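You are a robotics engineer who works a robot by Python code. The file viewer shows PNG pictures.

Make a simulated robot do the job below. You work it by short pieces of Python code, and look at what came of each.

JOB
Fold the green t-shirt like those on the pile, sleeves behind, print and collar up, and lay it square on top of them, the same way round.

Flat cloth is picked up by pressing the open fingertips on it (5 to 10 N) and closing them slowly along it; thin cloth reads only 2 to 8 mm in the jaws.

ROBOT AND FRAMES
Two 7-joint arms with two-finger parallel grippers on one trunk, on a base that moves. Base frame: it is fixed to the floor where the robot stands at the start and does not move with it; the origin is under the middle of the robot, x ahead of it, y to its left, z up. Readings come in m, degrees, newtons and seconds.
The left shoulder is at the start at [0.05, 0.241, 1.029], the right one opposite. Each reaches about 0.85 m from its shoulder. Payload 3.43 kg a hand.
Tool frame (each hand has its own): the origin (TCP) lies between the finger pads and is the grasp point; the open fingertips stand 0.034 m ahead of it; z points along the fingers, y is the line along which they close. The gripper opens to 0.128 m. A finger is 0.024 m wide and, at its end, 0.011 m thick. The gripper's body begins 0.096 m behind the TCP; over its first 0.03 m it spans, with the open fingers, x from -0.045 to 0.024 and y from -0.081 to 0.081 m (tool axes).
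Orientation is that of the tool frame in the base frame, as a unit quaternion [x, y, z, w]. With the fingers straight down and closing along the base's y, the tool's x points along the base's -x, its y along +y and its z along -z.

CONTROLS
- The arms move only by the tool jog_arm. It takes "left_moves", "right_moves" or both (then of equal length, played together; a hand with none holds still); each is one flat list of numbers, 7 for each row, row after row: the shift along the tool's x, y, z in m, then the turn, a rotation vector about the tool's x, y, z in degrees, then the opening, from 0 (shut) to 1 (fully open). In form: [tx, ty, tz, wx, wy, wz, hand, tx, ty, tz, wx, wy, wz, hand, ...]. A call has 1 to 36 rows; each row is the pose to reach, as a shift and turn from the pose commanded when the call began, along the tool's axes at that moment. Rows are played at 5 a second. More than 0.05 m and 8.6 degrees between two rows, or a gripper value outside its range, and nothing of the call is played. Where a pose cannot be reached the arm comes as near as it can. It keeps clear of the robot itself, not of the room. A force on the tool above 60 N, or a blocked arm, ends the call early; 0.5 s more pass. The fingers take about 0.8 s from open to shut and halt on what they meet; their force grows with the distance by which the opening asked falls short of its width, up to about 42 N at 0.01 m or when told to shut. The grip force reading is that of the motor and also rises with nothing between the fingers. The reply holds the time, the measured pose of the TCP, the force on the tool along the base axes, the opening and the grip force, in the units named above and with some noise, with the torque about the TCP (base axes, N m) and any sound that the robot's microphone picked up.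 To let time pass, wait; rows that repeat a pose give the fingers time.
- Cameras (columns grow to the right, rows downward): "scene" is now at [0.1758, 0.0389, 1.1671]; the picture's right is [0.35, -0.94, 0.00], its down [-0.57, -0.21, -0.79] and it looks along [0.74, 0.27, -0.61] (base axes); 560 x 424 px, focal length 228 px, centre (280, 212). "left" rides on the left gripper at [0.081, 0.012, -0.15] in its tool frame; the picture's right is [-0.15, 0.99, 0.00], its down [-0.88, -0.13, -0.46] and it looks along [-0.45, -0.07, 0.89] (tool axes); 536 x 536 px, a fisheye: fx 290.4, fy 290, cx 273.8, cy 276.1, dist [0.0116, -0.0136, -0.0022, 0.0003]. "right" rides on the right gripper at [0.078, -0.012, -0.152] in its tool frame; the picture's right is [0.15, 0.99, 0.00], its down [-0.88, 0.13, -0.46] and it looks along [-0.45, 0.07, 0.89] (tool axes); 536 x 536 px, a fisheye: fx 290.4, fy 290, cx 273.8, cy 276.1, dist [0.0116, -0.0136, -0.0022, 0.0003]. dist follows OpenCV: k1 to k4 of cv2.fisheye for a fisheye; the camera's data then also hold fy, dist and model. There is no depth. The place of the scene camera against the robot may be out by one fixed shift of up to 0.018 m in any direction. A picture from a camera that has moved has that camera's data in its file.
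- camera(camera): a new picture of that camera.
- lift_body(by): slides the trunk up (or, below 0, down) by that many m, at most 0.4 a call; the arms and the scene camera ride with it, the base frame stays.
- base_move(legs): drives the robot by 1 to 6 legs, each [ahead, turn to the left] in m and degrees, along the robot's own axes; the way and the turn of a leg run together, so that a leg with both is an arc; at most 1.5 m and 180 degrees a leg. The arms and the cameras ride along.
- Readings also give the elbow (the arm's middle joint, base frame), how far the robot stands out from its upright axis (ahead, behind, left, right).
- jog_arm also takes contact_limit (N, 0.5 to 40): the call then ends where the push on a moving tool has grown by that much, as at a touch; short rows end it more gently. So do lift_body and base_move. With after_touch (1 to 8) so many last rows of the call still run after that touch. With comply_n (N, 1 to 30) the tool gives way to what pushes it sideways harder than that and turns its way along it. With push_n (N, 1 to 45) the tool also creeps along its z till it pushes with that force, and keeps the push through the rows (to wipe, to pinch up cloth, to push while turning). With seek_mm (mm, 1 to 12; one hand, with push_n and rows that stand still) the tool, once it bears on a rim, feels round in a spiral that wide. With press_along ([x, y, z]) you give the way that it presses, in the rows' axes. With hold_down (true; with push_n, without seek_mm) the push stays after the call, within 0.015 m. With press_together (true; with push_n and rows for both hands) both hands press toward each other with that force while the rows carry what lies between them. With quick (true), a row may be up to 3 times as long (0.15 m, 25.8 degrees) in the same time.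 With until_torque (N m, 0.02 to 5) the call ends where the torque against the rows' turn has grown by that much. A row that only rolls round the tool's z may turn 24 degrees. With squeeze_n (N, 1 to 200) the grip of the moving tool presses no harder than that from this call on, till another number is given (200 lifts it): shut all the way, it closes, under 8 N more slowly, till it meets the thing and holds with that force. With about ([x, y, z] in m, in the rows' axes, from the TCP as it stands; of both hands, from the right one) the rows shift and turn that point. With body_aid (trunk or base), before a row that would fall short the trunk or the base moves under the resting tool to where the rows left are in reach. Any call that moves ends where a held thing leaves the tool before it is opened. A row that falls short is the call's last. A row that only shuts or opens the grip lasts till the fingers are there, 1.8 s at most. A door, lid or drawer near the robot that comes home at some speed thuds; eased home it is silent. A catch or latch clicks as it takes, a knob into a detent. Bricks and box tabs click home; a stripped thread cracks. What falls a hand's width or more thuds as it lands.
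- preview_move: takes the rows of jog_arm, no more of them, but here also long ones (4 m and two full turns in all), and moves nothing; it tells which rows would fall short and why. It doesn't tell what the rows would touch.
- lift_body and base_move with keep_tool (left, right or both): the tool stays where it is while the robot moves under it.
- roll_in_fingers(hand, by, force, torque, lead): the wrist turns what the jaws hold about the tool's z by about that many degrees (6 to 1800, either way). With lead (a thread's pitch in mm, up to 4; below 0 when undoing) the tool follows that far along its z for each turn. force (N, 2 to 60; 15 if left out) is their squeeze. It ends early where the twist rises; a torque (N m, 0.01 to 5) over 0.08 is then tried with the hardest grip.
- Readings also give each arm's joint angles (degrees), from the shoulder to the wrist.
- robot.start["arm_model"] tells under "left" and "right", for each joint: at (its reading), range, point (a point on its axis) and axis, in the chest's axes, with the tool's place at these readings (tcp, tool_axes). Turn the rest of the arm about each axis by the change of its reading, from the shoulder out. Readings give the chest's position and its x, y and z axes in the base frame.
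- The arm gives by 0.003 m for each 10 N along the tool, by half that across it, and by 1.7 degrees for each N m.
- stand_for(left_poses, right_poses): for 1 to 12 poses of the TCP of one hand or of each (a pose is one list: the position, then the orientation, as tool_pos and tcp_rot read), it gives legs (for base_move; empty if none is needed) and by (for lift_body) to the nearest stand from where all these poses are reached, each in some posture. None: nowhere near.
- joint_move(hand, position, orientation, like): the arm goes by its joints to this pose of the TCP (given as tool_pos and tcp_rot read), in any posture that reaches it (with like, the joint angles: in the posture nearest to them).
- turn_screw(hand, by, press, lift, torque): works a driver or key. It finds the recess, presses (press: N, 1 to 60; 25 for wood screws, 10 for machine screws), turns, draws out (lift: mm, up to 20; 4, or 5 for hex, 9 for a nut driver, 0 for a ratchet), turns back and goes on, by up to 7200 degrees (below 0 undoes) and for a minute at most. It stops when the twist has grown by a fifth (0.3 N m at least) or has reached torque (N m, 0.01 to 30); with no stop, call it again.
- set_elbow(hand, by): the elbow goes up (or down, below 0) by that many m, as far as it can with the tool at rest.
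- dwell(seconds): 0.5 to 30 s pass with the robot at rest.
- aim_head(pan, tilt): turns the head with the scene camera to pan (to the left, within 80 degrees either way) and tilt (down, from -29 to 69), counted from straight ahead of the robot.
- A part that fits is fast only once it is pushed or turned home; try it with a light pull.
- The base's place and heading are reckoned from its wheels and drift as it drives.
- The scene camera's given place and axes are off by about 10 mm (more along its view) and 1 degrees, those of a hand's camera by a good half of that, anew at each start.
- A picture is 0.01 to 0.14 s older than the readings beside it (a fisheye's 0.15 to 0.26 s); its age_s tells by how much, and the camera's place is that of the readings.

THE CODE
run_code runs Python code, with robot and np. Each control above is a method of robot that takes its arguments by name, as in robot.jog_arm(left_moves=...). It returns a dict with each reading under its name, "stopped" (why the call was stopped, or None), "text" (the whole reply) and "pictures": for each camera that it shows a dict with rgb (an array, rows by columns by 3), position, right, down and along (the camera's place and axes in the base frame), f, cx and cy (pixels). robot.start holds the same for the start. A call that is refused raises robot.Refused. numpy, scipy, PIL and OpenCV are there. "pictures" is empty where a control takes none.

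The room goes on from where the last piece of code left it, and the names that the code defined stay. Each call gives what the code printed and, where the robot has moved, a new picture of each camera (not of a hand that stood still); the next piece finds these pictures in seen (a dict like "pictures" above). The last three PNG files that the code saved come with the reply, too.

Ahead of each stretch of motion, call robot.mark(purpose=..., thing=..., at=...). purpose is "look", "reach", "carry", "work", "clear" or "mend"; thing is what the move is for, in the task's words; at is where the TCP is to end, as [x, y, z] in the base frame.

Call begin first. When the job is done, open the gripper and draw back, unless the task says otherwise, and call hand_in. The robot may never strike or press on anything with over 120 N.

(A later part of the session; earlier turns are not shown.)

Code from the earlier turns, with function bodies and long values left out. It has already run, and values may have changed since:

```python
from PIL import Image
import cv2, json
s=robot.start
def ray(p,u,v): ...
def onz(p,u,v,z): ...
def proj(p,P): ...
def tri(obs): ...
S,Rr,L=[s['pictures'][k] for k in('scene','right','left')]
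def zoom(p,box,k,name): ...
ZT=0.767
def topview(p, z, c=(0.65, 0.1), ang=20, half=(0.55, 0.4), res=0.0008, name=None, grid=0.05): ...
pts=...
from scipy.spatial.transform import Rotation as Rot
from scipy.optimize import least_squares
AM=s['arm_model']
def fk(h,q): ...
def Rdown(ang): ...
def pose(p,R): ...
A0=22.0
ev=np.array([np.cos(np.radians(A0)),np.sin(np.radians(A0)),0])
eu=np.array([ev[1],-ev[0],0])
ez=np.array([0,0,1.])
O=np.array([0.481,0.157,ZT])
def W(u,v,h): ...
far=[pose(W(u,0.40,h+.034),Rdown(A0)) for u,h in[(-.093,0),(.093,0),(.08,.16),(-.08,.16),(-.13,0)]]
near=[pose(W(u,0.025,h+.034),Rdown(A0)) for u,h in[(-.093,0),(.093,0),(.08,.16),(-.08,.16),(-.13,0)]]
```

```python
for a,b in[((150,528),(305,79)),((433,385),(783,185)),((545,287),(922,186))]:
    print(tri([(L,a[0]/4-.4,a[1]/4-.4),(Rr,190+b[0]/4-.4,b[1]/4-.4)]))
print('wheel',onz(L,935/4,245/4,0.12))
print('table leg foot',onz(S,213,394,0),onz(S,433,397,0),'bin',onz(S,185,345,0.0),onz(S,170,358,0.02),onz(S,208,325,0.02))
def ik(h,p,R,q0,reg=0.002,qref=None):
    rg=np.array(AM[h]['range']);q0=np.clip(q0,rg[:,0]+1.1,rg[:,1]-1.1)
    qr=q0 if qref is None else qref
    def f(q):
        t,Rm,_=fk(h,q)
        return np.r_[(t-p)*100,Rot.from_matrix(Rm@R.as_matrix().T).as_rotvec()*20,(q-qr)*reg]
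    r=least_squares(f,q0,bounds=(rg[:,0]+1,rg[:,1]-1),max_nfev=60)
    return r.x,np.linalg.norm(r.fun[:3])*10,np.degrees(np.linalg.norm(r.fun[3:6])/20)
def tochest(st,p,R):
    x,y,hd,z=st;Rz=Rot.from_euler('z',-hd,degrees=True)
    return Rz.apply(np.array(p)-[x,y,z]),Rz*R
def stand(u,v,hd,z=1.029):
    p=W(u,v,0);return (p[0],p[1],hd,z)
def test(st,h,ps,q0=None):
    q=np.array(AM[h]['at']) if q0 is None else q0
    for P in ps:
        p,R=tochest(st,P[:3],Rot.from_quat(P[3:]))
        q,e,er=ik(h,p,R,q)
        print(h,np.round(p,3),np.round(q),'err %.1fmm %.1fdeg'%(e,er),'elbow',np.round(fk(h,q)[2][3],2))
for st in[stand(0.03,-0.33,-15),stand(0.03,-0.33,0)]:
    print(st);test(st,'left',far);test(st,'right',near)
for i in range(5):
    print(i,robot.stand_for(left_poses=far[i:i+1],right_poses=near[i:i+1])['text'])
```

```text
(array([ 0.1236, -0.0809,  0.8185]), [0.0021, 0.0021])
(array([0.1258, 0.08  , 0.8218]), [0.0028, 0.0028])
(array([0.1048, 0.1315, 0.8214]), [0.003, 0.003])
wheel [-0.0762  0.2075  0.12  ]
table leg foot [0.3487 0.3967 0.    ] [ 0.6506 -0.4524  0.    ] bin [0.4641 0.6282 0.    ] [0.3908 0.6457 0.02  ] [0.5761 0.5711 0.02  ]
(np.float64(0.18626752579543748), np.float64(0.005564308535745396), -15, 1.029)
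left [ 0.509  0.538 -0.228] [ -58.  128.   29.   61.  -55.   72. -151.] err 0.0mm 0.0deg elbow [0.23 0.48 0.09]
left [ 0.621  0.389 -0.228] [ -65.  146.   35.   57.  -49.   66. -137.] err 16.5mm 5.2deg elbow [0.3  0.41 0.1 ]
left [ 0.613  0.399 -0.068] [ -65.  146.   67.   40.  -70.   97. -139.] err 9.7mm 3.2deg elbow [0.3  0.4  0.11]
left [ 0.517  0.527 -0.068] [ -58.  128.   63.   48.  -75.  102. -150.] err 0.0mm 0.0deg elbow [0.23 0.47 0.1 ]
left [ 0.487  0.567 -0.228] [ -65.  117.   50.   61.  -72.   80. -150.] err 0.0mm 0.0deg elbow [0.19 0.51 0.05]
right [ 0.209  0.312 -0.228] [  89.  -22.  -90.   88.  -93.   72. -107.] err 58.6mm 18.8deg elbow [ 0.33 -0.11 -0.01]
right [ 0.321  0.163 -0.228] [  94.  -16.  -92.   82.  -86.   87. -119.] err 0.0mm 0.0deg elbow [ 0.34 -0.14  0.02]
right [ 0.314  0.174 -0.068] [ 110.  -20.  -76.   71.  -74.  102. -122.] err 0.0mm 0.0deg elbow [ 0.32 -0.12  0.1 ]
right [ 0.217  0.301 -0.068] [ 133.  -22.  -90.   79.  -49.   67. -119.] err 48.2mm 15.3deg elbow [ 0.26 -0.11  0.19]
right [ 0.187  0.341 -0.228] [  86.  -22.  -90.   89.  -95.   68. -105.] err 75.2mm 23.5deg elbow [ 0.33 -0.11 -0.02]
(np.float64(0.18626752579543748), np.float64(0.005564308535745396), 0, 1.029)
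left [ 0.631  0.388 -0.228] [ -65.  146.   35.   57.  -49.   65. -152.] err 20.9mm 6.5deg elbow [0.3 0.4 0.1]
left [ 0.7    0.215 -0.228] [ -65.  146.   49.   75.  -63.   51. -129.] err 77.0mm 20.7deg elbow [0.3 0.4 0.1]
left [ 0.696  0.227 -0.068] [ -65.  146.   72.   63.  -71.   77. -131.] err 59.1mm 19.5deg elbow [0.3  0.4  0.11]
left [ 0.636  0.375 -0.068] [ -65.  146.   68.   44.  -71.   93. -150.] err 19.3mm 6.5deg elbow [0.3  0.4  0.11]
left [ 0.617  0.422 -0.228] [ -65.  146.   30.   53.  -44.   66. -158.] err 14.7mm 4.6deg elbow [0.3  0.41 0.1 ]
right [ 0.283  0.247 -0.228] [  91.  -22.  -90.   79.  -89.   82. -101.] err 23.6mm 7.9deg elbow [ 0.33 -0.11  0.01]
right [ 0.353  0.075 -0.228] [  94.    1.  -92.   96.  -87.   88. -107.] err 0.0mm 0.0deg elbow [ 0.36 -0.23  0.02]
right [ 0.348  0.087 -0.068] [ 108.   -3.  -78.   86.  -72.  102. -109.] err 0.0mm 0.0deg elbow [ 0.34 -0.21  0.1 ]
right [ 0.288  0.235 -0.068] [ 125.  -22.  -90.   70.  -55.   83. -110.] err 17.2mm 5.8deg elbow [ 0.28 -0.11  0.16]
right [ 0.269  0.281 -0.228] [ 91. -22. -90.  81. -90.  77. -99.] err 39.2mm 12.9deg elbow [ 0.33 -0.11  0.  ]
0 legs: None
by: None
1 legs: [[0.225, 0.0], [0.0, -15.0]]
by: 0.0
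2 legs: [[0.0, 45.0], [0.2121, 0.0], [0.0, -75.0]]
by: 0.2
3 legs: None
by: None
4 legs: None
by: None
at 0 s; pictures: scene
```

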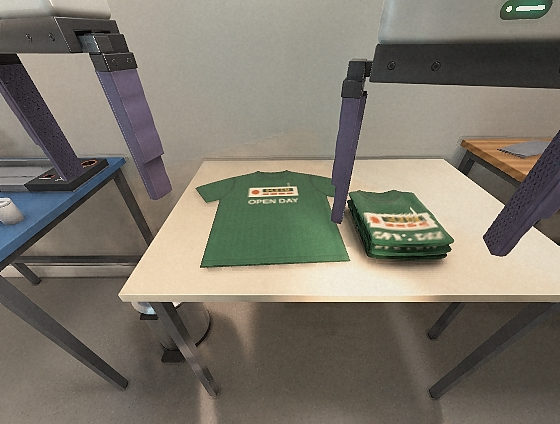

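```python
import time
AX={h:np.array(AM[h]['axis'])/np.linalg.norm(AM[h]['axis'],axis=1)[:,None] for h in AM}
def fkb(h,Q):
    m=AM[h];N=len(Q);R=np.tile(np.eye(3),(N,1,1));t=np.zeros((N,3));P=[];A=[]
    for i in range(7):
        a=AX[h][i];p=np.array(m['point'][i]);P.append(R@p+t);A.append(R@a)
        Ri=Rot.from_rotvec(np.outer(np.radians(Q[:,i]-m['at'][i]),a)).as_matrix()
        t=np.einsum('nij,nj->ni',R,p-Ri@p)+t;R=R@Ri
    return R@np.array(m['tcp'])+t,R@np.array(m['tool_axes']).T,np.stack(P,1),np.stack(A,1)
def ikb(h,p,Rm,Q,margin=5,it=60):
    rg=np.array(AM[h]['range']);lo=rg[:,0]+margin;hi=rg[:,1]-margin;lo[3]=max(lo[3],22);Q=np.clip(Q,lo,hi)
    for k in range(it):
        t,R,P,A=fkb(h,Q)
        e=np.c_[p-t,Rot.from_matrix(Rm@R.transpose(0,2,1)).as_rotvec()*0.25]
        J=np.concatenate([np.cross(A,t[:,None]-P),A*0.25],2).transpose(0,2,1)
        for rep in range(2):
            d=np.einsum('nji,nj->ni',J,np.linalg.solve(J@J.transpose(0,2,1)+1e-4*np.eye(6),e[...,None])[...,0])
            if rep==0: J=J*(~(((Q<=lo)&(d<0))|((Q>=hi)&(d>0))))[:,None,:]
        d=np.degrees(d);d*=np.minimum(1,20/(np.abs(d).max(1)+1e-9))[:,None]
        Q=np.clip(Q+d,lo,hi)
    return Q,np.linalg.norm(e,axis=1)
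seedL=np.array([70,30,60,70,70,80,100.]);seedR=np.array([80,20,-70,80,-70,90,-100.])
print(fk('left',seedL)[0],fk('left',seedL)[2][3],fk('right',seedR)[0])
def scan(stands,h,ps,seed):
    Pp=[];RR=[]
    for st in stands:
        for P in ps:
            p,R=tochest(st,P[:3],Rot.from_quat(P[3:]));Pp.append(p);RR.append(R.as_matrix())
    Q,e=ikb(h,np.array(Pp),np.array(RR),np.tile(seed,(len(Pp),1)).astype(float))
    return Q.reshape(len(stands),len(ps),7),e.reshape(len(stands),len(ps))
keys=[(-.093,0),(.093,0),(.08,.16),(-.08,.16),(-.11,0)]
far=[pose(W(u,0.39,h+.034),Rdown(A0)) for u,h in keys]
near=[pose(W(u,0.03,h+.034),Rdown(A0)) for u,h in keys]
grid=[(u,v,hd,z) for u in(-.15,-.1,-.05,0,.05,.1) for v in(-.33,-.30,-.27) for hd in(-18,-8,2,12,22,32,42,52,62) for z in(1.029,1.1)]
sts=[stand(*g) for g in grid]
t=time.time()
for name,(pl,pr) in dict(leftfar=(far,near),rightfar=(near,far)).items():
    QL,eL=scan(sts,'left',pl,seedL);QR,eR=scan(sts,'right',pr,seedR)
    sc=np.maximum(eL.max(1),eR.max(1))
    print(name)
    for i in np.argsort(sc)[:14]: print(grid[i],round(eL[i].max(),4),round(eR[i].max(),4),np.round(QL[i,0]),np.round(QR[i,0]))
print(time.time()-t)
```

```text
[ 0.1507  0.7917 -0.046 ] [ 0.2975  0.4112 -0.0794] [ 0.4416  0.0145 -0.1675]
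leftfar
(-0.05, -0.27, -8, 1.1) 0.0824 0.082 [ 68. -18.  64.  71. 116. 100. 164.] [  61.  -18.  -82.   89. -117.  107. -100.]
(-0.1, -0.27, -18, 1.1) 0.0872 0.0833 [ 73. -17.  76.  79. 108.  95. 161.] [  60.  -18.  -82.   90. -118.  107. -109.]
(-0.1, -0.3, -18, 1.029) 0.0925 0.0899 [ 83. -12.  78.  70. 100.  98. 163.] [  89.  -18.  -87.   84.  -93.   90. -106.]
(-0.1, -0.27, -18, 1.029) 0.0932 0.0809 [ 82. -17.  76.  80. 100. 100. 159.] [ 108.  -18. -100.   92.  -74.   72. -105.]
(0, -0.27, 2, 1.029) 0.0964 0.0776 [ 74. -18.  55.  62. 119. 107. 165.] [103. -18. -98.  88. -77.  77. -87.]
(0, -0.27, 2, 1.1) 0.0974 0.0811 [ 66. -17.  55.  61. 124. 101. 167.] [  61.  -18.  -81.   87. -117.  106.  -92.]
(-0.15, -0.27, -18, 1.1) 0.1037 0.0 [ 76. -18.  78.  72. 106.  93. 167.] [  80.  -15.  -95.   93.  -99.   88. -112.]
(-0.1, -0.3, -18, 1.1) 0.0818 0.1045 [ 75. -11.  77.  69. 107.  94. 164.] [  79.  -18.  -95.   83.  -98.   89. -107.]
(-0.05, -0.3, -8, 1.029) 0.1048 0.0803 [ 84. -14.  77.  62. 100.  97. 164.] [ 89. -18. -87.  84. -92.  90. -98.]
(-0.1, -0.27, -8, 1.1) 0.1069 0.0 [ 70. -18.  65.  65. 117.  99. 167.] [  81.  -14.  -95.   94.  -99.   88. -101.]
(-0.05, -0.33, -8, 1.029) 0.1026 0.1082 [ 91.  -9.  90.  52.  90.  90. 167.] [  90.  -18.  -89.   80.  -91.   88. -104.]
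(-0.05, -0.3, -8, 1.1) 0.1087 0.0937 [ 76. -14.  76.  60. 107.  92. 166.] [  62.  -18.  -81.   83. -117.  105. -104.]
(-0.05, -0.33, -8, 1.1) 0.0923 0.1093 [ 86.  -9.  96.  51.  90.  82. 167.] [  80.  -18.  -95.   76.  -97.   88. -103.]
(-0.05, -0.3, -18, 1.029) 0.0573 0.1098 [ 82.  -8.  76.  75. 102. 100. 155.] [  91.  -18.  -89.   86.  -92.   85. -100.]
rightfar
(0.1, -0.3, 62, 1.029) 0.1412 0.0108 [  8. -18. -45. 116. 159. 110. 167.] [  89.   17.  -82.   24.  -97.   92. -133.]
(0.05, -0.33, 62, 1.1) 0.147 0.0068 [ 12. -18. -40. 106. 159. 110. 167.] [  82.   21.  -81.   22.  -98.   85. -140.]
(0.05, -0.3, 62, 1.1) 0.1518 0.0 [  6. -18. -41. 111. 159. 110. 167.] [  81.   30.  -81.   43.  -98.   87. -127.]
(0.05, -0.33, 62, 1.029) 0.171 0.0107 [ 13. -18. -41. 113. 159. 110. 167.] [  89.   23.  -81.   25.  -98.   93. -138.]
(0.1, -0.27, 12, 1.1) 0.2163 0.2124 [ 49. -18.  68. 127. 114. 110.  81.] [  85.  -18. -106.   22.  -65.   59. -149.]
(0.1, -0.3, 12, 1.029) 0.2136 0.2205 [ 91. -18.  84. 139.  82. 110.  64.] [  92.  -18. -105.   22.  -62.   62. -147.]
(0.1, -0.33, 12, 1.029) 0.2145 0.2257 [ 90. -18.  89. 116.  86. 110.  87.] [  92.  -18. -106.   22.  -61.   59. -151.]
(0, -0.3, 2, 1.1) 0.2366 0.2273 [-13. -18.   4. 139. 159. 110. 167.] [  85.  -18. -106.   22.  -64.   57. -159.]
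(0, -0.33, 2, 1.1) 0.2382 0.2347 [-10. -18.   5. 139. 159. 110. 167.] [  84.  -18. -106.   22.  -63.   55. -162.]
(0.1, -0.33, 12, 1.1) 0.2087 0.2387 [-12. -18.   3. 139. 158. 110. 167.] [  80.  -18.  -83.   22. -102.   61. -136.]
(0, -0.33, 2, 1.029) 0.2437 0.2401 [ 90. -18.  82. 139.  80. 110.  73.] [  92.  -18. -105.   22.  -61.   60. -156.]
(0.05, -0.33, 12, 1.1) 0.2443 0.1955 [-11. -18.  -1. 139. 159. 110. 167.] [  81.  -18.  -85.   22. -101.   63. -140.]
(0, -0.3, 2, 1.029) 0.2461 0.235 [ 92. -18.  84. 139.  77. 110.  74.] [  93.  -18. -105.   22.  -62.   63. -153.]
(0, -0.27, 2, 1.029) 0.2506 0.2332 [ 93. -18.  87. 139.  74. 110.  75.] [  93.  -18. -105.   22.  -63.   66. -149.]
3.6973369121551514
at 0 s; pictures: none, as the robot has not moved
```

```python
seeds={'left':[[80,20,70,80,70,90,-100],[80,20,70,80,70,90,100],[80,20,70,80,70,90,0],[80,20,70,80,-110,-90,0],[-30,130,50,80,-50,90,-140],[80,20,-70,80,-70,90,-100],[80,20,-70,80,-70,90,100]],
 'right':[[80,20,-70,80,-70,90,-100],[80,20,-70,80,-70,90,100],[80,20,70,80,70,90,-100],[80,20,70,80,70,90,100]]}
for h in seeds:
    for sd in seeds[h]:
        t_,R_,P_=fk(h,np.array(sd,float));print(h,sd,np.round(t_,2),'z',np.round(R_[:,2],2),'x',np.round(R_[:,0],2),'elbow',np.round(P_[3],2))
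```

```text
left [80, 20, 70, 80, 70, 90, -100] [ 0.18  0.7  -0.12] z [-0.59  0.24 -0.77] x [ 0.81  0.12 -0.58] elbow [ 0.33  0.36 -0.04]
left [80, 20, 70, 80, 70, 90, 100] [ 0.18  0.7  -0.12] z [-0.59  0.24 -0.77] x [-0.77 -0.44  0.45] elbow [ 0.33  0.36 -0.04]
left [80, 20, 70, 80, 70, 90, 0] [ 0.18  0.7  -0.12] z [-0.59  0.24 -0.77] x [-0.09  0.93  0.36] elbow [ 0.33  0.36 -0.04]
left [80, 20, 70, 80, -110, -90, 0] [ 0.18  0.7  -0.12] z [-0.59  0.24 -0.77] x [ 0.09 -0.93 -0.36] elbow [ 0.33  0.36 -0.04]
left [-30, 130, 50, 80, -50, 90, -140] [0.49 0.33 0.05] z [ 0.21 -0.22 -0.95] x [-0.94 -0.31 -0.13] elbow [0.17 0.47 0.18]
left [80, 20, -70, 80, -70, 90, -100] [ 0.44 -0.01 -0.17] z [-0.33 -0.47 -0.82] x [-0.86 -0.2   0.47] elbow [ 0.34  0.33 -0.04]
left [80, 20, -70, 80, -70, 90, 100] [ 0.44 -0.01 -0.17] z [-0.33 -0.47 -0.82] x [ 0.67  0.49 -0.56] elbow [ 0.34  0.33 -0.04]
right [80, 20, -70, 80, -70, 90, -100] [ 0.44  0.01 -0.17] z [-0.33  0.47 -0.82] x [-0.86  0.2   0.47] elbow [ 0.34 -0.33 -0.04]
right [80, 20, -70, 80, -70, 90, 100] [ 0.44  0.01 -0.17] z [-0.33  0.47 -0.82] x [ 0.67 -0.49 -0.56] elbow [ 0.34 -0.33 -0.04]
right [80, 20, 70, 80, 70, 90, -100] [ 0.18 -0.7  -0.12] z [-0.59 -0.24 -0.77] x [ 0.81 -0.12 -0.58] elbow [ 0.33 -0.36 -0.04]
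right [80, 20, 70, 80, 70, 90, 100] [ 0.18 -0.7  -0.12] z [-0.59 -0.24 -0.77] x [-0.77  0.44  0.45] elbow [ 0.33 -0.36 -0.04]
at 0 s; pictures: none, as the robot has not moved
```

```python
sd=np.array([90,20,-80,70,-80,90,-100.])
t=time.time()
for name,(pl,pr) in dict(leftfar=(far,near),rightfar=(near,far)).items():
  for sl in (sd,np.array(AM['left']['at'])):
    QL,eL=scan(sts,'left',pl,sl);QR,eR=scan(sts,'right',pr,sd)
    sc=np.maximum(eL.max(1),eR.max(1))
    print(name,sl)
    for i in np.argsort(sc)[:10]: print(grid[i],round(eL[i].max(),4),round(eR[i].max(),4),np.round(QL[i,0]),np.round(QR[i,0]))
print(time.time()-t)
```

```text
leftfar [  90.   20.  -80.   70.  -80.   90. -100.]
(-0.15, -0.27, -18, 1.1) 0.0063 0.0 [  81.   51.  -88.   73.  -94.   84. -119.] [  83.  -15.  -97.   93.  -97.   85. -112.]
(-0.1, -0.27, -8, 1.1) 0.0145 0.0 [  82.   41.  -88.   65.  -94.   85. -126.] [  84.  -14.  -97.   94.  -97.   85. -101.]
(-0.15, -0.27, -18, 1.029) 0.0148 0.0 [  88.   52.  -86.   74.  -92.   92. -118.] [  91.  -15.  -89.   94.  -89.   91. -111.]
(-0.1, -0.27, -8, 1.029) 0.0231 0.0 [  89.   42.  -86.   67.  -92.   92. -125.] [  91.  -14.  -89.   95.  -89.   90. -100.]
(-0.15, -0.3, -18, 1.1) 0.0231 0.0209 [  82.   48.  -87.   62.  -93.   84. -125.] [  83.  -18.  -96.   84.  -96.   85. -117.]
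(-0.05, -0.27, 2, 1.1) 0.0246 0.0 [  83.   30.  -89.   55.  -94.   85. -134.] [ 84. -14. -97.  94. -96.  85. -91.]
(-0.15, -0.3, -18, 1.029) 0.0314 0.0245 [  89.   48.  -86.   64.  -92.   92. -125.] [  91.  -18.  -89.   86.  -89.   91. -117.]
(-0.1, -0.3, -8, 1.1) 0.032 0.0025 [  82.   36.  -88.   53.  -94.   85. -133.] [  84.  -16.  -96.   87.  -96.   85. -106.]
(-0.05, -0.27, 2, 1.029) 0.0335 0.0 [  89.   30.  -87.   57.  -92.   92. -134.] [ 91. -14. -90.  95. -89.  90. -91.]
(0, -0.27, 12, 1.1) 0.0367 0.0 [  84.   16.  -89.   39.  -93.   85. -147.] [ 84. -14. -97.  92. -96.  85. -84.]
leftfar [  -8.41  129.99   42.22  105.83  -42.49  102.24 -140.26]
(-0.1, -0.27, -18, 1.029) 0.0698 0.0804 [ -53.  132.   30.   80.  -58.   67. -127.] [  98.  -18.  -95.   90.  -81.   82. -103.]
(-0.1, -0.27, -18, 1.1) 0.0915 0.0836 [ -61.  135.   26.   79.  -56.   56. -128.] [  64.  -18.  -85.   89. -114.  103. -108.]
(-0.1, -0.3, -18, 1.029) 0.0807 0.0931 [ -58.  135.   32.   70.  -56.   69. -133.] [  99.  -18.  -96.   84.  -80.   80. -106.]
(-0.05, -0.27, -8, 1.029) 0.1018 0.0834 [ -59.  142.   35.   72.  -54.   67. -135.] [ 95. -18. -93.  90. -84.  85. -94.]
(-0.15, -0.27, -18, 1.029) 0.103 0.0 [ -58.  140.   33.   74.  -54.   67. -126.] [  91.  -15.  -89.   94.  -89.   91. -111.]
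(-0.1, -0.3, -18, 1.1) 0.1021 0.1041 [ -61.  142.   16.   71.  -41.   53. -139.] [  63.  -18.  -82.   83. -116.  104. -111.]
(-0.1, -0.33, -18, 1.029) 0.0929 0.1053 [ -61.  140.   27.   59.  -46.   69. -142.] [  99.  -18.  -97.   78.  -80.   80. -109.]
(-0.15, -0.3, -18, 1.029) 0.113 0.0245 [ -61.  142.   32.   65.  -51.   68. -132.] [  91.  -18.  -89.   86.  -89.   91. -117.]
(-0.05, -0.3, -8, 1.029) 0.1135 0.0943 [ -61.  142.   35.   67.  -53.   67. -139.] [ 94. -18. -92.  84. -85.  85. -99.]
(0, -0.3, -8, 1.029) 0.083 0.123 [ -61.  138.   34.   66.  -54.   70. -144.] [ 108.  -18. -102.   85.  -73.   68.  -93.]
rightfar [  90.   20.  -80.   70.  -80.   90. -100.]
(0.1, -0.27, 52, 1.1) 0.0 0.022 [  82.   18.  -94.  110.  -99.   87. -118.] [  84.    4.  -91.   22.  -91.   82. -131.]
(0.1, -0.27, 52, 1.029) 0.0 0.0231 [  89.   18.  -87.  111.  -90.   92. -117.] [  91.    4.  -90.   22.  -90.   89. -132.]
(0.05, -0.27, 42, 1.1) 0.0 0.0316 [  82.   21.  -95.  116. -100.   87. -104.] [  85.   -3.  -93.   22.  -90.   80. -135.]
(0.05, -0.27, 42, 1.029) 0.0 0.0335 [  89.   21.  -88.  118.  -90.   92. -103.] [  91.   -3.  -92.   22.  -89.   87. -135.]
(0.1, -0.3, 52, 1.1) 0.0 0.0394 [  83.   15.  -94.  102.  -98.   86. -122.] [  85.    5.  -93.   22.  -89.   79. -133.]
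(0.1, -0.3, 52, 1.029) 0.0 0.0404 [  89.   15.  -88.  103.  -90.   92. -121.] [  91.    5.  -92.   22.  -88.   86. -133.]
(-0.1, -0.27, 22, 1.1) 0.0413 0.0412 [ 83.  12. -96. 116. -99.  86. -76.] [  85.  -10.  -95.   22.  -89.   78. -148.]
(0, -0.27, 32, 1.1) 0.0 0.043 [  82.   22.  -96.  121. -100.   87.  -90.] [  85.   -9.  -95.   22.  -89.   78. -139.]
(0, -0.27, 32, 1.029) 0.0 0.0458 [ 90.  22. -88. 122. -89.  92. -90.] [  91.   -9.  -93.   22.  -88.   85. -139.]
(-0.05, -0.27, 32, 1.029) 0.046 0.03 [ 90.  12. -89. 116. -89.  91. -86.] [  91.   -5.  -91.   22.  -89.   88. -143.]
rightfar [  -8.41  129.99   42.22  105.83  -42.49  102.24 -140.26]
(0.1, -0.27, 22, 1.029) 0.1276 0.1323 [ -39.  142.   36.  138.  -72.   53. -104.] [  93.  -18. -105.   22.  -70.   70. -137.]
(0.05, -0.3, 22, 1.029) 0.1336 0.1149 [-61. 142.  60. 129. -78.  68. -97.] [  92.  -18. -100.   22.  -81.   72. -137.]
(0.1, -0.27, 22, 1.1) 0.1165 0.1339 [-56. 142.  37. 137. -92.  51. -93.] [  86.  -18. -103.   22.  -80.   65. -134.]
(0.05, -0.33, 22, 1.029) 0.1369 0.1308 [ -61.  142.   60.  124.  -77.   68. -103.] [  92.  -18. -101.   22.  -81.   69. -139.]
(0.1, -0.3, 32, 1.029) 0.1389 0.1007 [ -61.  142.   60.  125.  -77.   67. -112.] [  92.  -15. -100.   22.  -82.   74. -133.]
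(0.1, -0.3, 22, 1.029) 0.0963 0.1454 [ -42.  142.   38.  132.  -71.   55. -109.] [  89.  -18.  -85.   22.  -96.   71. -134.]
(0.1, -0.33, 32, 1.029) 0.1458 0.1183 [ -61.  142.   59.  120.  -76.   66. -117.] [  92.  -13. -102.   22.  -81.   71. -135.]
(0, -0.3, 12, 1.029) 0.1281 0.146 [-56. 142.  56. 134. -77.  64. -85.] [  93.  -18. -106.   22.  -66.   68. -151.]
(0.05, -0.27, 22, 1.029) 0.1476 0.1046 [-58. 142.  59. 135. -79.  66. -92.] [  93.  -18. -104.   22.  -75.   74. -138.]
(0, -0.27, 12, 1.1) 0.1512 0.1384 [-61. 142.  46. 139. -94.  54. -75.] [  85.  -18. -101.   22.  -81.   67. -141.]
5.442766189575195
at 0 s; pictures: none, as the robot has not moved
```

```python
def RA(axis,deg): return Rot.from_rotvec(np.array(axis)*np.radians(deg))
def Rside(tilt,roll,flip=False):
    # tilt>0: fingers point away (+v); roll>0: fingers point to +u
    R=Rdown(A0+(180 if flip else 0))
    return RA(ev,-roll)*RA(eu,tilt)*R
print(Rside(20,0).apply([0,0,1])@ev,Rside(0,20).apply([0,0,1])@eu)
def tp(tip,R): return pose(np.array(tip)-R.apply([0,0,.034]),R)
keys=[(-.093,0,0),(.093,0,0),(.07,.165,10),(-.07,.165,-10),(-.10,0.01,30),(.10,.01,-30),(-.093,.08,0)]
res=[]
for side,us,hds in(('leftfar',(-.05,0,.05),(-8,2,12)),('rightfar',(0,.05,.1,.15),(32,42,52,62))):
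  grid=[(u,v,hd,z) for u in us for v in(-.33,-.30,-.28) for hd in hds for z in(1.029,1.1)]
  sts=[stand(*g) for g in grid]
  for tf in(10,20,30):
    for tn in (0,15):
        far=[tp(W(u,0.395,h),Rside(tf,r)) for u,h,r in keys]
        near=[tp(W(u,0.03,h),Rside(tn,r)) for u,h,r in keys]
        pl,pr=(far,near) if side=='leftfar' else (near,far)
        QL,eL=scan(sts,'left',pl,sd);QR,eR=scan(sts,'right',pr,sd)
        sc=np.maximum(eL.max(1),eR.max(1))
        print(side,tf,tn,[(grid[i],round(float(eL[i].max()),3),round(float(eR[i].max()),3)) for i in np.argsort(sc)[:6]])
for z in (0.6,0.7,0.75): print(z,onz(L,725/4,100/4,z),onz(L,605/4,165/4,z),onz(L,790/4,20/4,z))
```

```text
0.3420201433256688 0.3420201433256688
leftfar 10 0 [((0, -0.28, 12, 1.1), 0.081, 0.088), ((-0.05, -0.28, 2, 1.1), 0.073, 0.089), ((0, -0.28, 12, 1.029), 0.078, 0.089), ((0, -0.3, 12, 1.029), 0.086, 0.09), ((0, -0.3, 12, 1.1), 0.09, 0.088), ((-0.05, -0.3, 2, 1.1), 0.084, 0.091)]
leftfar 10 15 [((-0.05, -0.28, 2, 1.1), 0.073, 0.084), ((-0.05, -0.3, 2, 1.1), 0.084, 0.083), ((-0.05, -0.3, 2, 1.029), 0.08, 0.087), ((0, -0.28, 12, 1.1), 0.081, 0.088), ((-0.05, -0.28, 2, 1.029), 0.069, 0.088), ((0, -0.3, 12, 1.029), 0.086, 0.088)]
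leftfar 20 0 [((0, -0.28, 12, 1.1), 0.067, 0.088), ((0, -0.3, 12, 1.1), 0.068, 0.088), ((-0.05, -0.28, 2, 1.1), 0.048, 0.089), ((0, -0.28, 12, 1.029), 0.066, 0.089), ((0, -0.3, 12, 1.029), 0.066, 0.09), ((0, -0.33, 12, 1.1), 0.08, 0.091)]
leftfar 20 15 [((-0.05, -0.3, 2, 1.1), 0.058, 0.083), ((-0.05, -0.33, 2, 1.1), 0.074, 0.083), ((-0.05, -0.28, 2, 1.1), 0.048, 0.084), ((0, -0.33, 12, 1.1), 0.08, 0.084), ((0, -0.3, 12, 1.1), 0.068, 0.085), ((0, -0.33, 12, 1.029), 0.076, 0.086)]
leftfar 30 0 [((0, -0.28, 12, 1.1), 0.042, 0.088), ((0, -0.3, 12, 1.1), 0.059, 0.088), ((-0.05, -0.28, 2, 1.1), 0.025, 0.089), ((0, -0.28, 12, 1.029), 0.068, 0.089), ((0, -0.3, 12, 1.029), 0.062, 0.09), ((0, -0.33, 12, 1.1), 0.06, 0.091)]
leftfar 30 15 [((-0.05, -0.3, 2, 1.1), 0.034, 0.083), ((-0.05, -0.33, 2, 1.1), 0.05, 0.083), ((-0.05, -0.28, 2, 1.1), 0.025, 0.084), ((0, -0.33, 12, 1.1), 0.06, 0.084), ((0, -0.3, 12, 1.1), 0.059, 0.085), ((0, -0.33, 12, 1.029), 0.054, 0.086)]
rightfar 10 0 [((0.15, -0.28, 62, 1.1), 0.087, 0.065), ((0, -0.28, 32, 1.1), 0.088, 0.081), ((0.1, -0.28, 52, 1.1), 0.088, 0.069), ((0.05, -0.28, 42, 1.1), 0.089, 0.073), ((0, -0.28, 32, 1.029), 0.089, 0.078), ((0, -0.3, 32, 1.029), 0.09, 0.086)]
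rightfar 10 15 [((0.15, -0.28, 62, 1.1), 0.067, 0.065), ((0.15, -0.28, 62, 1.029), 0.074, 0.061), ((0.15, -0.3, 62, 1.1), 0.069, 0.075), ((0.15, -0.3, 62, 1.029), 0.076, 0.071), ((0.1, -0.28, 52, 1.1), 0.076, 0.069), ((0.1, -0.3, 52, 1.1), 0.077, 0.079)]
rightfar 20 0 [((0.15, -0.28, 52, 1.029), 0.055, 0.069), ((0.1, -0.28, 42, 1.029), 0.054, 0.071), ((0.15, -0.28, 52, 1.1), 0.053, 0.074), ((0.1, -0.28, 42, 1.1), 0.053, 0.075), ((0.15, -0.3, 52, 1.029), 0.058, 0.077), ((0.1, -0.3, 42, 1.029), 0.056, 0.08)]
rightfar 20 15 [((0.15, -0.28, 62, 1.1), 0.067, 0.043), ((0.15, -0.28, 52, 1.029), 0.045, 0.069), ((0.15, -0.3, 62, 1.1), 0.069, 0.052), ((0.1, -0.28, 42, 1.029), 0.051, 0.071), ((0.15, -0.28, 52, 1.1), 0.042, 0.074), ((0.15, -0.28, 62, 1.029), 0.074, 0.038)]
rightfar 30 0 [((0.15, -0.28, 52, 1.1), 0.053, 0.052), ((0.15, -0.28, 52, 1.029), 0.055, 0.045), ((0.1, -0.28, 42, 1.029), 0.054, 0.058), ((0.15, -0.3, 52, 1.029), 0.058, 0.054), ((0.1, -0.3, 42, 1.029), 0.056, 0.058), ((0.15, -0.3, 52, 1.1), 0.057, 0.06)]
rightfar 30 15 [((0.15, -0.28, 52, 1.029), 0.045, 0.045), ((0.15, -0.28, 52, 1.1), 0.042, 0.052), ((0.15, -0.3, 52, 1.029), 0.045, 0.054), ((0.1, -0.28, 42, 1.029), 0.051, 0.058), ((0.1, -0.3, 42, 1.029), 0.05, 0.058), ((0.15, -0.3, 52, 1.1), 0.042, 0.06)]
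0.6 [-0.0575  0.1525  0.6   ] [-0.04    0.0804  0.6   ] [-0.1007  0.1934  0.6   ]
0.7 [-0.009  0.177  0.7  ] [0.0058 0.1165 0.7   ] [-0.0453  0.2115  0.7   ]
0.75 [0.0153 0.1893 0.75  ] [0.0286 0.1345 0.75  ] [-0.0176  0.2205  0.75  ]
at 0 s; pictures: none, as the robot has not moved
```

```python
keys=[(-.093,0,0),(.093,0,0),(.07,.165,0),(-.07,.165,0),(-.075,0.01,15),(-.075,0.01,30),(.075,.01,-15),(.075,.01,-30),(-.11,.04,0),(.11,.04,0)]
for side,gs in(('leftfar',[(-.05,-.29,2,1.1),(-.1,-.29,2,1.1),(0,-.29,12,1.1),(0.05,-.29,12,1.1)]),('rightfar',[(.1,-.29,52,1.1),(.1,-.29,42,1.1),(.05,-.29,42,1.1),(.05,-.29,52,1.1),(.12,-.29,32,1.1),(0,-.29,52,1.1)])):
  sts=[stand(*g) for g in gs]
  for tf,tn in((20,0),(28,10)):
        far=[tp(W(u,0.395,h),Rside(tf,r)) for u,h,r in keys]
        near=[tp(W(u,0.03,h),Rside(tn,r)) for u,h,r in keys]
        pl,pr=(far,near) if side=='leftfar' else (near,far)
        QL,eL=scan(sts,'left',pl,sd);QR,eR=scan(sts,'right',pr,sd)
        for i,g in enumerate(gs): print(side,tf,tn,g,'L',np.round(eL[i]*1000).astype(int),'R',np.round(eR[i]*1000).astype(int))
```

```text
leftfar 20 0 (-0.05, -0.29, 2, 1.1) L [ 0  0  0  0  0  0  8 40  0  0] R [ 0  0  0  0 23 72  0  0  0  0]
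leftfar 20 0 (-0.1, -0.29, 2, 1.1) L [ 0  9  0  0  0  0 33 67  0 15] R [ 0  0  0  0  0 36  0  0  0  0]
leftfar 20 0 (0, -0.29, 12, 1.1) L [ 0  0  0  0  0  0 16 49  0  0] R [ 0  0  0  0 20 69  0  0  0  0]
leftfar 20 0 (0.05, -0.29, 12, 1.1) L [ 0  0  0  0  0  0  0 23  0  0] R [ 49   0   0   0  60 107   0   0  68   0]
leftfar 28 10 (-0.05, -0.29, 2, 1.1) L [ 0  0  0  0  0  0  0 21  0  0] R [ 0  0  0  0 18 67  0  0  0  0]
leftfar 28 10 (-0.1, -0.29, 2, 1.1) L [ 0  0  0  0  0  0 14 48  0  0] R [ 0  0  0  0  0 32  0  0  0  0]
leftfar 28 10 (0, -0.29, 12, 1.1) L [ 0  0  0  0  0  0  0 41  0  0] R [ 0  0  0  0 19 69  0  0  0  0]
leftfar 28 10 (0.05, -0.29, 12, 1.1) L [0 0 0 0 0 0 0 2 0 0] R [ 52   0   0   0  57 105   0   0  86   0]
rightfar 20 0 (0.1, -0.29, 52, 1.1) L [ 0  0  0  0  0  0 25 72  0  1] R [ 0  0  0  0  1 36  0  0  0  0]
rightfar 20 0 (0.1, -0.29, 42, 1.1) L [ 0  0  0  0  0  0  0 36  0  0] R [ 9  0  0  0 33 67  0  0 15  0]
rightfar 20 0 (0.05, -0.29, 42, 1.1) L [ 0  0  0  0  0  0 23 72  0  0] R [ 0  0  0  0  8 40  0  0  0  0]
rightfar 20 0 (0.05, -0.29, 52, 1.1) L [  0  63   5   0   0   0  62 108   0  83] R [ 0  0  0  0  0 10  0  0  0  0]
rightfar 20 0 (0.12, -0.29, 32, 1.1) L [0 0 0 0 0 0 0 0 0 0] R [ 57   0   0  39  89 146   0   0  69   0]
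rightfar 20 0 (0, -0.29, 52, 1.1) L [  0 146  95   0   0   0  99 144   0 159] R [0 0 0 0 0 0 0 0 0 0]
rightfar 28 10 (0.1, -0.29, 52, 1.1) L [ 0  0  0  0  0  0 15 63  0  0] R [ 0  0  0  0  0 18  0  0  0  0]
rightfar 28 10 (0.1, -0.29, 42, 1.1) L [ 0  0  0  0  0  0  0 32  0  0] R [ 0  0  0  0 14 48  0  0  0  0]
rightfar 28 10 (0.05, -0.29, 42, 1.1) L [ 0  0  0  0  0  0 18 67  0  0] R [ 0  0  0  0  0 21  0  0  0  0]
rightfar 28 10 (0.05, -0.29, 52, 1.1) L [ 0 41  0  0  0  0 52 99  0 78] R [0 0 0 0 0 0 0 0 0 0]
rightfar 28 10 (0.12, -0.29, 32, 1.1) L [0 0 0 0 0 0 0 0 0 0] R [ 59   0   0  33  84 129   0   0  75   0]
rightfar 28 10 (0, -0.29, 52, 1.1) L [  0 139  59   0   0   0  89 134   0 171] R [0 0 0 0 0 0 0 0 0 0]
at 0 s; pictures: none, as the robot has not moved
```

```python
def asnow(st,P):
    p,R=tochest(st,P[:3],Rot.from_quat(P[3:]));return pose(p+[0,0,1.0288],R)
keys=[(-.093,0,0),(.07,.165,0),(-.075,0.01,20),(-.11,.04,0),(.093,0,0),(-.07,.165,0),(.075,.01,-20),(.11,.04,0)]
for g in[(.1,-.29,52,1.1),(.1,-.29,42,1.1),(.1,-.31,47,1.1)]:
    st=stand(*g)
    far=[asnow(st,tp(W(u,0.395,h),Rside(22,r))) for u,h,r in keys]
    near=[asnow(st,tp(W(u,0.03,h),Rside(0,r))) for u,h,r in keys]
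    print(g)
    for i in range(len(keys)):
        r=robot.stand_for(left_poses=near[i:i+1],right_poses=far[i:i+1]);print('  ',keys[i],r['legs'],r['by'])
```

```text
(0.1, -0.29, 52, 1.1)
   (-0.093, 0, 0) [[0.0, 45.0], [0.1061, 0.0], [0.0, -45.0]] 0.0
   (0.07, 0.165, 0) [] 0.1
   (-0.075, 0.01, 20) [[0.15, 0.0]] 0.0
   (-0.11, 0.04, 0) [[0.0, 45.0], [0.1061, 0.0], [0.0, -45.0]] 0.0
   (0.093, 0, 0) [] 0.0
   (-0.07, 0.165, 0) [[0.075, 0.0]] 0.0
   (0.075, 0.01, -20) [[0.0, -90.0], [0.075, 0.0], [0.0, 90.0]] 0.0
   (0.11, 0.04, 0) [[0.0, -90.0], [0.075, 0.0], [0.0, 90.0]] 0.0
(0.1, -0.29, 42, 1.1)
   (-0.093, 0, 0) [[0.075, 0.0], [0.0, 15.0]] 0.0
   (0.07, 0.165, 0) [[0.0, 15.0]] 0.1
   (-0.075, 0.01, 20) [[0.0, 45.0], [0.2121, 0.0], [0.0, -45.0]] 0.0
   (-0.11, 0.04, 0) [[0.075, 0.0], [0.0, 15.0]] 0.0
   (0.093, 0, 0) [[0.075, 0.0]] 0.0
   (-0.07, 0.165, 0) [[0.075, 0.0], [0.0, 15.0]] 0.0
   (0.075, 0.01, -20) [[0.0, -90.0], [0.075, 0.0], [0.0, 90.0]] 0.0
   (0.11, 0.04, 0) [] 0.0
(0.1, -0.31, 47, 1.1)
   (-0.093, 0, 0) [[0.15, 0.0]] 0.0
   (0.07, 0.165, 0) [[0.075, 0.0]] 0.0
   (-0.075, 0.01, 20) [[0.0, 26.6], [0.1677, 0.0], [0.0, -26.6]] 0.0
   (-0.11, 0.04, 0) [[0.15, 0.0]] 0.0
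   (0.093, 0, 0) [[0.075, 0.0]] 0.0
   (-0.07, 0.165, 0) [[0.15, 0.0]] -0.1
   (0.075, 0.01, -20) [[0.0, -90.0], [0.075, 0.0], [0.0, 90.0]] 0.0
   (0.11, 0.04, 0) [] 0.0
at 0 s; pictures: scene
```

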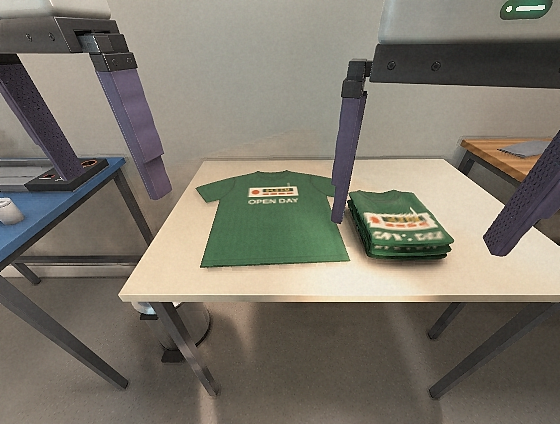

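```python
CMD={h:(np.array(s[h+'_tool_pos']),Rot.from_quat(s[h+'_tcp_rot'])) for h in('left','right')}
def rows(h,ps,gs,base=None):
    p0,R0=CMD[h] if base is None else base;out=[]
    for P,g in zip(ps,gs):
        out+=list(R0.inv().apply(np.array(P[:3])-p0))+list(np.degrees((R0.inv()*Rot.from_quat(P[3:])).as_rotvec()))+[g]
    return [float(x) for x in out]
def mirror(P):
    M=np.diag([1,-1,1.]);R=M@Rot.from_quat(P[3:]).as_matrix()@M
    return pose(M@np.array(P[:3]),Rot.from_matrix(R))
k1=[(-.093,0.08,0),(-.093,0,0),(.07,.165,0),(-.11,.04,0),(-.075,0.01,20)];k2=[(-u,h,-r) for u,h,r in k1]
for g,keys in[((.1,-.29,52,1.1),k1),((.1,-.29,52,1.1),k2),((.1,-.29,42,1.1),k2)]:
    st=stand(*g)
    far=[asnow(st,tp(W(u,0.395,h),Rside(22,r))) for u,h,r in keys]
    near=[mirror(asnow(st,tp(W(u,0.03,h),Rside(0,r)))) for u,h,r in keys]
    print(g)
    print(' far',robot.preview_move(right_moves=rows('right',far,[.4]*5))['text'])
    print(' near',robot.preview_move(right_moves=rows('right',near,[.4]*5))['text'])
```

```text
(0.1, -0.29, 52, 1.1)
 far right hand would fall short: row 5 (row 5: the arm is stretched; short by 0.005 m and 3.0 degrees; the last pose is in reach with the trunk moved by -0.1 m; with body_aid the robot looks for a place from which the rows are in reach)
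 near every row is in reach
(0.1, -0.29, 52, 1.1)
 far every row is in reach
 near right hand would fall short: row 4, 5 (row 4: the arm would meet the robot's body; short by 0.011 m and 0.0 degrees; no clear posture reaches the last pose from here; it does with the tool turned by [26.0, 15.0, 0.0] degrees about the base axes; with body_aid the robot looks for a place from which the rows are in reach)
(0.1, -0.29, 42, 1.1)
 far every row is in reach
 near right hand would fall short: row 5 (row 5: the arm would meet the robot's body; short by 0.012 m and 6.0 degrees; no clear posture reaches the last pose from here; it does with the tool turned by [7.0, 13.0, -4.0] degrees about the base axes; with body_aid the robot looks for a place from which the rows are in reach)
at 0 s; pictures: scene
```

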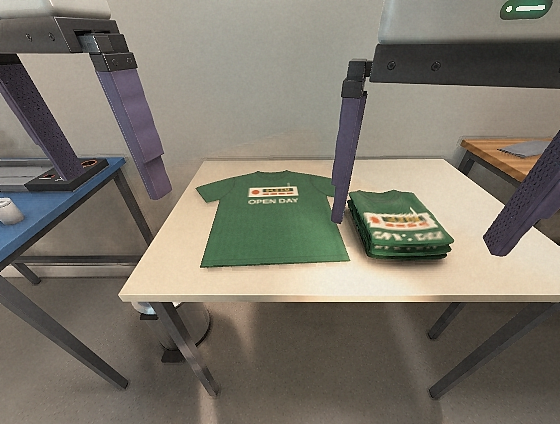

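```python
st=stand(.09,-.29,52)
robot.mark(purpose='reach',thing='green t-shirt',at=list(map(float,W(-.093,0.395,0.03))))
r=robot.lift_body(by=0.06);print(r['stopped'])
x0,y0,h0=r['robot x, y, heading']
# first leg: short arc to the right, then straight, then turn to face along the shirt
def simlegs(x,y,h,legs):
    for d,t in legs:
        c=d if abs(t)<1e-6 else d*np.sinc(np.radians(t)/2/np.pi)
        x+=c*np.cos(np.radians(h+t/2));y+=c*np.sin(np.radians(h+t/2));h+=t
    return np.array([x,y,h])
sol=least_squares(lambda a:simlegs(x0,y0,h0,[[.08,a[0]],[a[1],0]])[:2]-st[:2],[-10,.17]).x
legs=[[.08,float(sol[0])],[float(sol[1]),0],[0,float(52-h0-sol[0])]];print(legs)
r=robot.base_move(legs=legs);print(r['text'])
r=robot.aim_head(pan=-22,tilt=50);print(r['text'])
```

```text
None
[[0.08, -10.571888777519813], [0.16979987250086934, 0], [0, 62.47188877751981]]
time_s: 6.3
left_tool_pos: [0.2064, 0.4003, 1.1356]
left_tcp_rot: [-0.441, 0.897, 0.0, 0.001]
left_wrist_force: [-0.6, -0.3, -1.1]
left_wrist_torque: [0.05, -0.04, -0.05]
left_width: 0.128
left_grip_force: 0.1
left_joint angles: [-8.3, 130.0, 42.1, 105.8, -42.4, 102.2, -140.4]
left_elbow: [-0.074, 0.323, 1.293]
right_tool_pos: [0.4938, 0.2346, 1.1191]
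right_tcp_rot: [-0.442, 0.897, 0.0, 0.0]
right_wrist_force: [0.4, -0.2, -1.5]
right_wrist_torque: [-0.11, 0.01, 0.15]
right_width: 0.128
right_grip_force: 0.1
right_joint angles: [114.2, 14.0, -69.5, 88.0, -65.0, 115.2, -96.0]
right_elbow: [0.675, 0.037, 1.22]
trunk travel left (down, up): [-0.259, 0.142]
robot x, y, heading: [0.2419, -0.04, 52.3]
stands out: [0.42, 0.28, 0.54, 0.36]
chest position: [0.2403, -0.0391, 1.0882]
chest axes: [[0.611, 0.7916, 0.0], [-0.7916, 0.611, 0.0002], [0.0002, -0.0001, 1.0]]
head pan, tilt: [20.2, 37.6]
time_s: 7.8
left_tool_pos: [0.206, 0.4004, 1.1356]
left_tcp_rot: [-0.441, 0.897, 0.0, 0.0]
left_wrist_force: [-0.6, -0.4, -1.0]
left_wrist_torque: [0.02, -0.07, -0.09]
left_width: 0.128
left_grip_force: 0.0
left_joint angles: [-8.3, 130.0, 42.1, 105.8, -42.4, 102.2, -140.4]
left_elbow: [-0.074, 0.323, 1.294]
right_tool_pos: [0.4935, 0.2347, 1.1191]
right_tcp_rot: [-0.442, 0.897, 0.0, 0.0]
right_wrist_force: [0.0, -0.7, -1.5]
right_wrist_torque: [-0.02, -0.05, 0.12]
right_width: 0.128
right_grip_force: 0.1
right_joint angles: [114.2, 14.0, -69.5, 88.0, -65.0, 115.2, -96.0]
right_elbow: [0.675, 0.037, 1.22]
trunk travel left (down, up): [-0.259, 0.142]
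robot x, y, heading: [0.2418, -0.04, 52.4]
stands out: [0.42, 0.28, 0.54, 0.36]
chest position: [0.2401, -0.039, 1.0882]
chest axes: [[0.6107, 0.7918, 0.0], [-0.7918, 0.6107, 0.0], [0.0, 0.0, 1.0]]
head pan, tilt: [-22.0, 50.0]
at 8 s; pictures: scene, right, left
```

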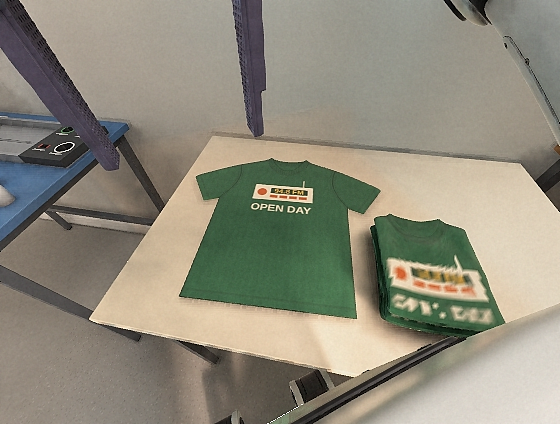

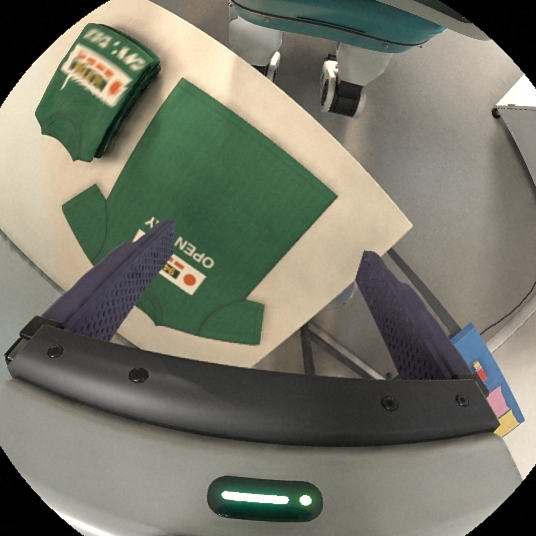

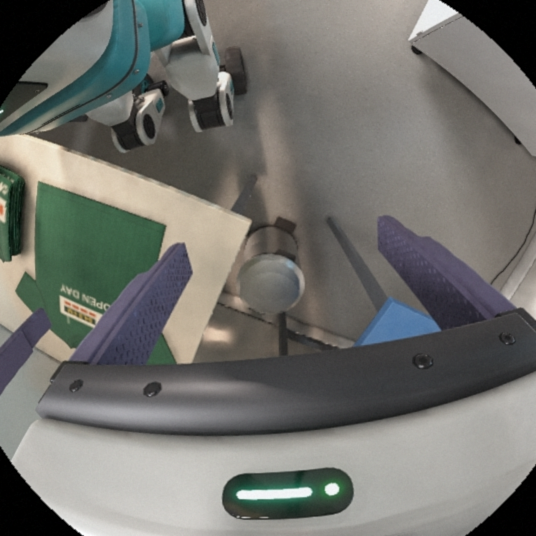

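```python
V1={k:dict(v) for k,v in seen.items()}
S1,R1,L1=V1['scene'],V1['right'],V1['left']
for k,v in V1.items(): print(k,v['position'],v['along'])
zoom(S1,(160,140,520,350),4,'a.png');zoom(R1,(20,10,350,360),4,'b.png');zoom(L1,(0,150,260,380),5,'c.png')
```

```text
scene [0.3678 0.0661 1.2037] [ 0.5553  0.3249 -0.7656]
right [0.4552 0.1664 1.2711] [ 0.2231  0.3975 -0.89  ]
left [0.1474 0.3429 1.2858] [ 0.3289  0.3167 -0.8897]
at 8 s; pictures: a.png, b.png, c.png
```

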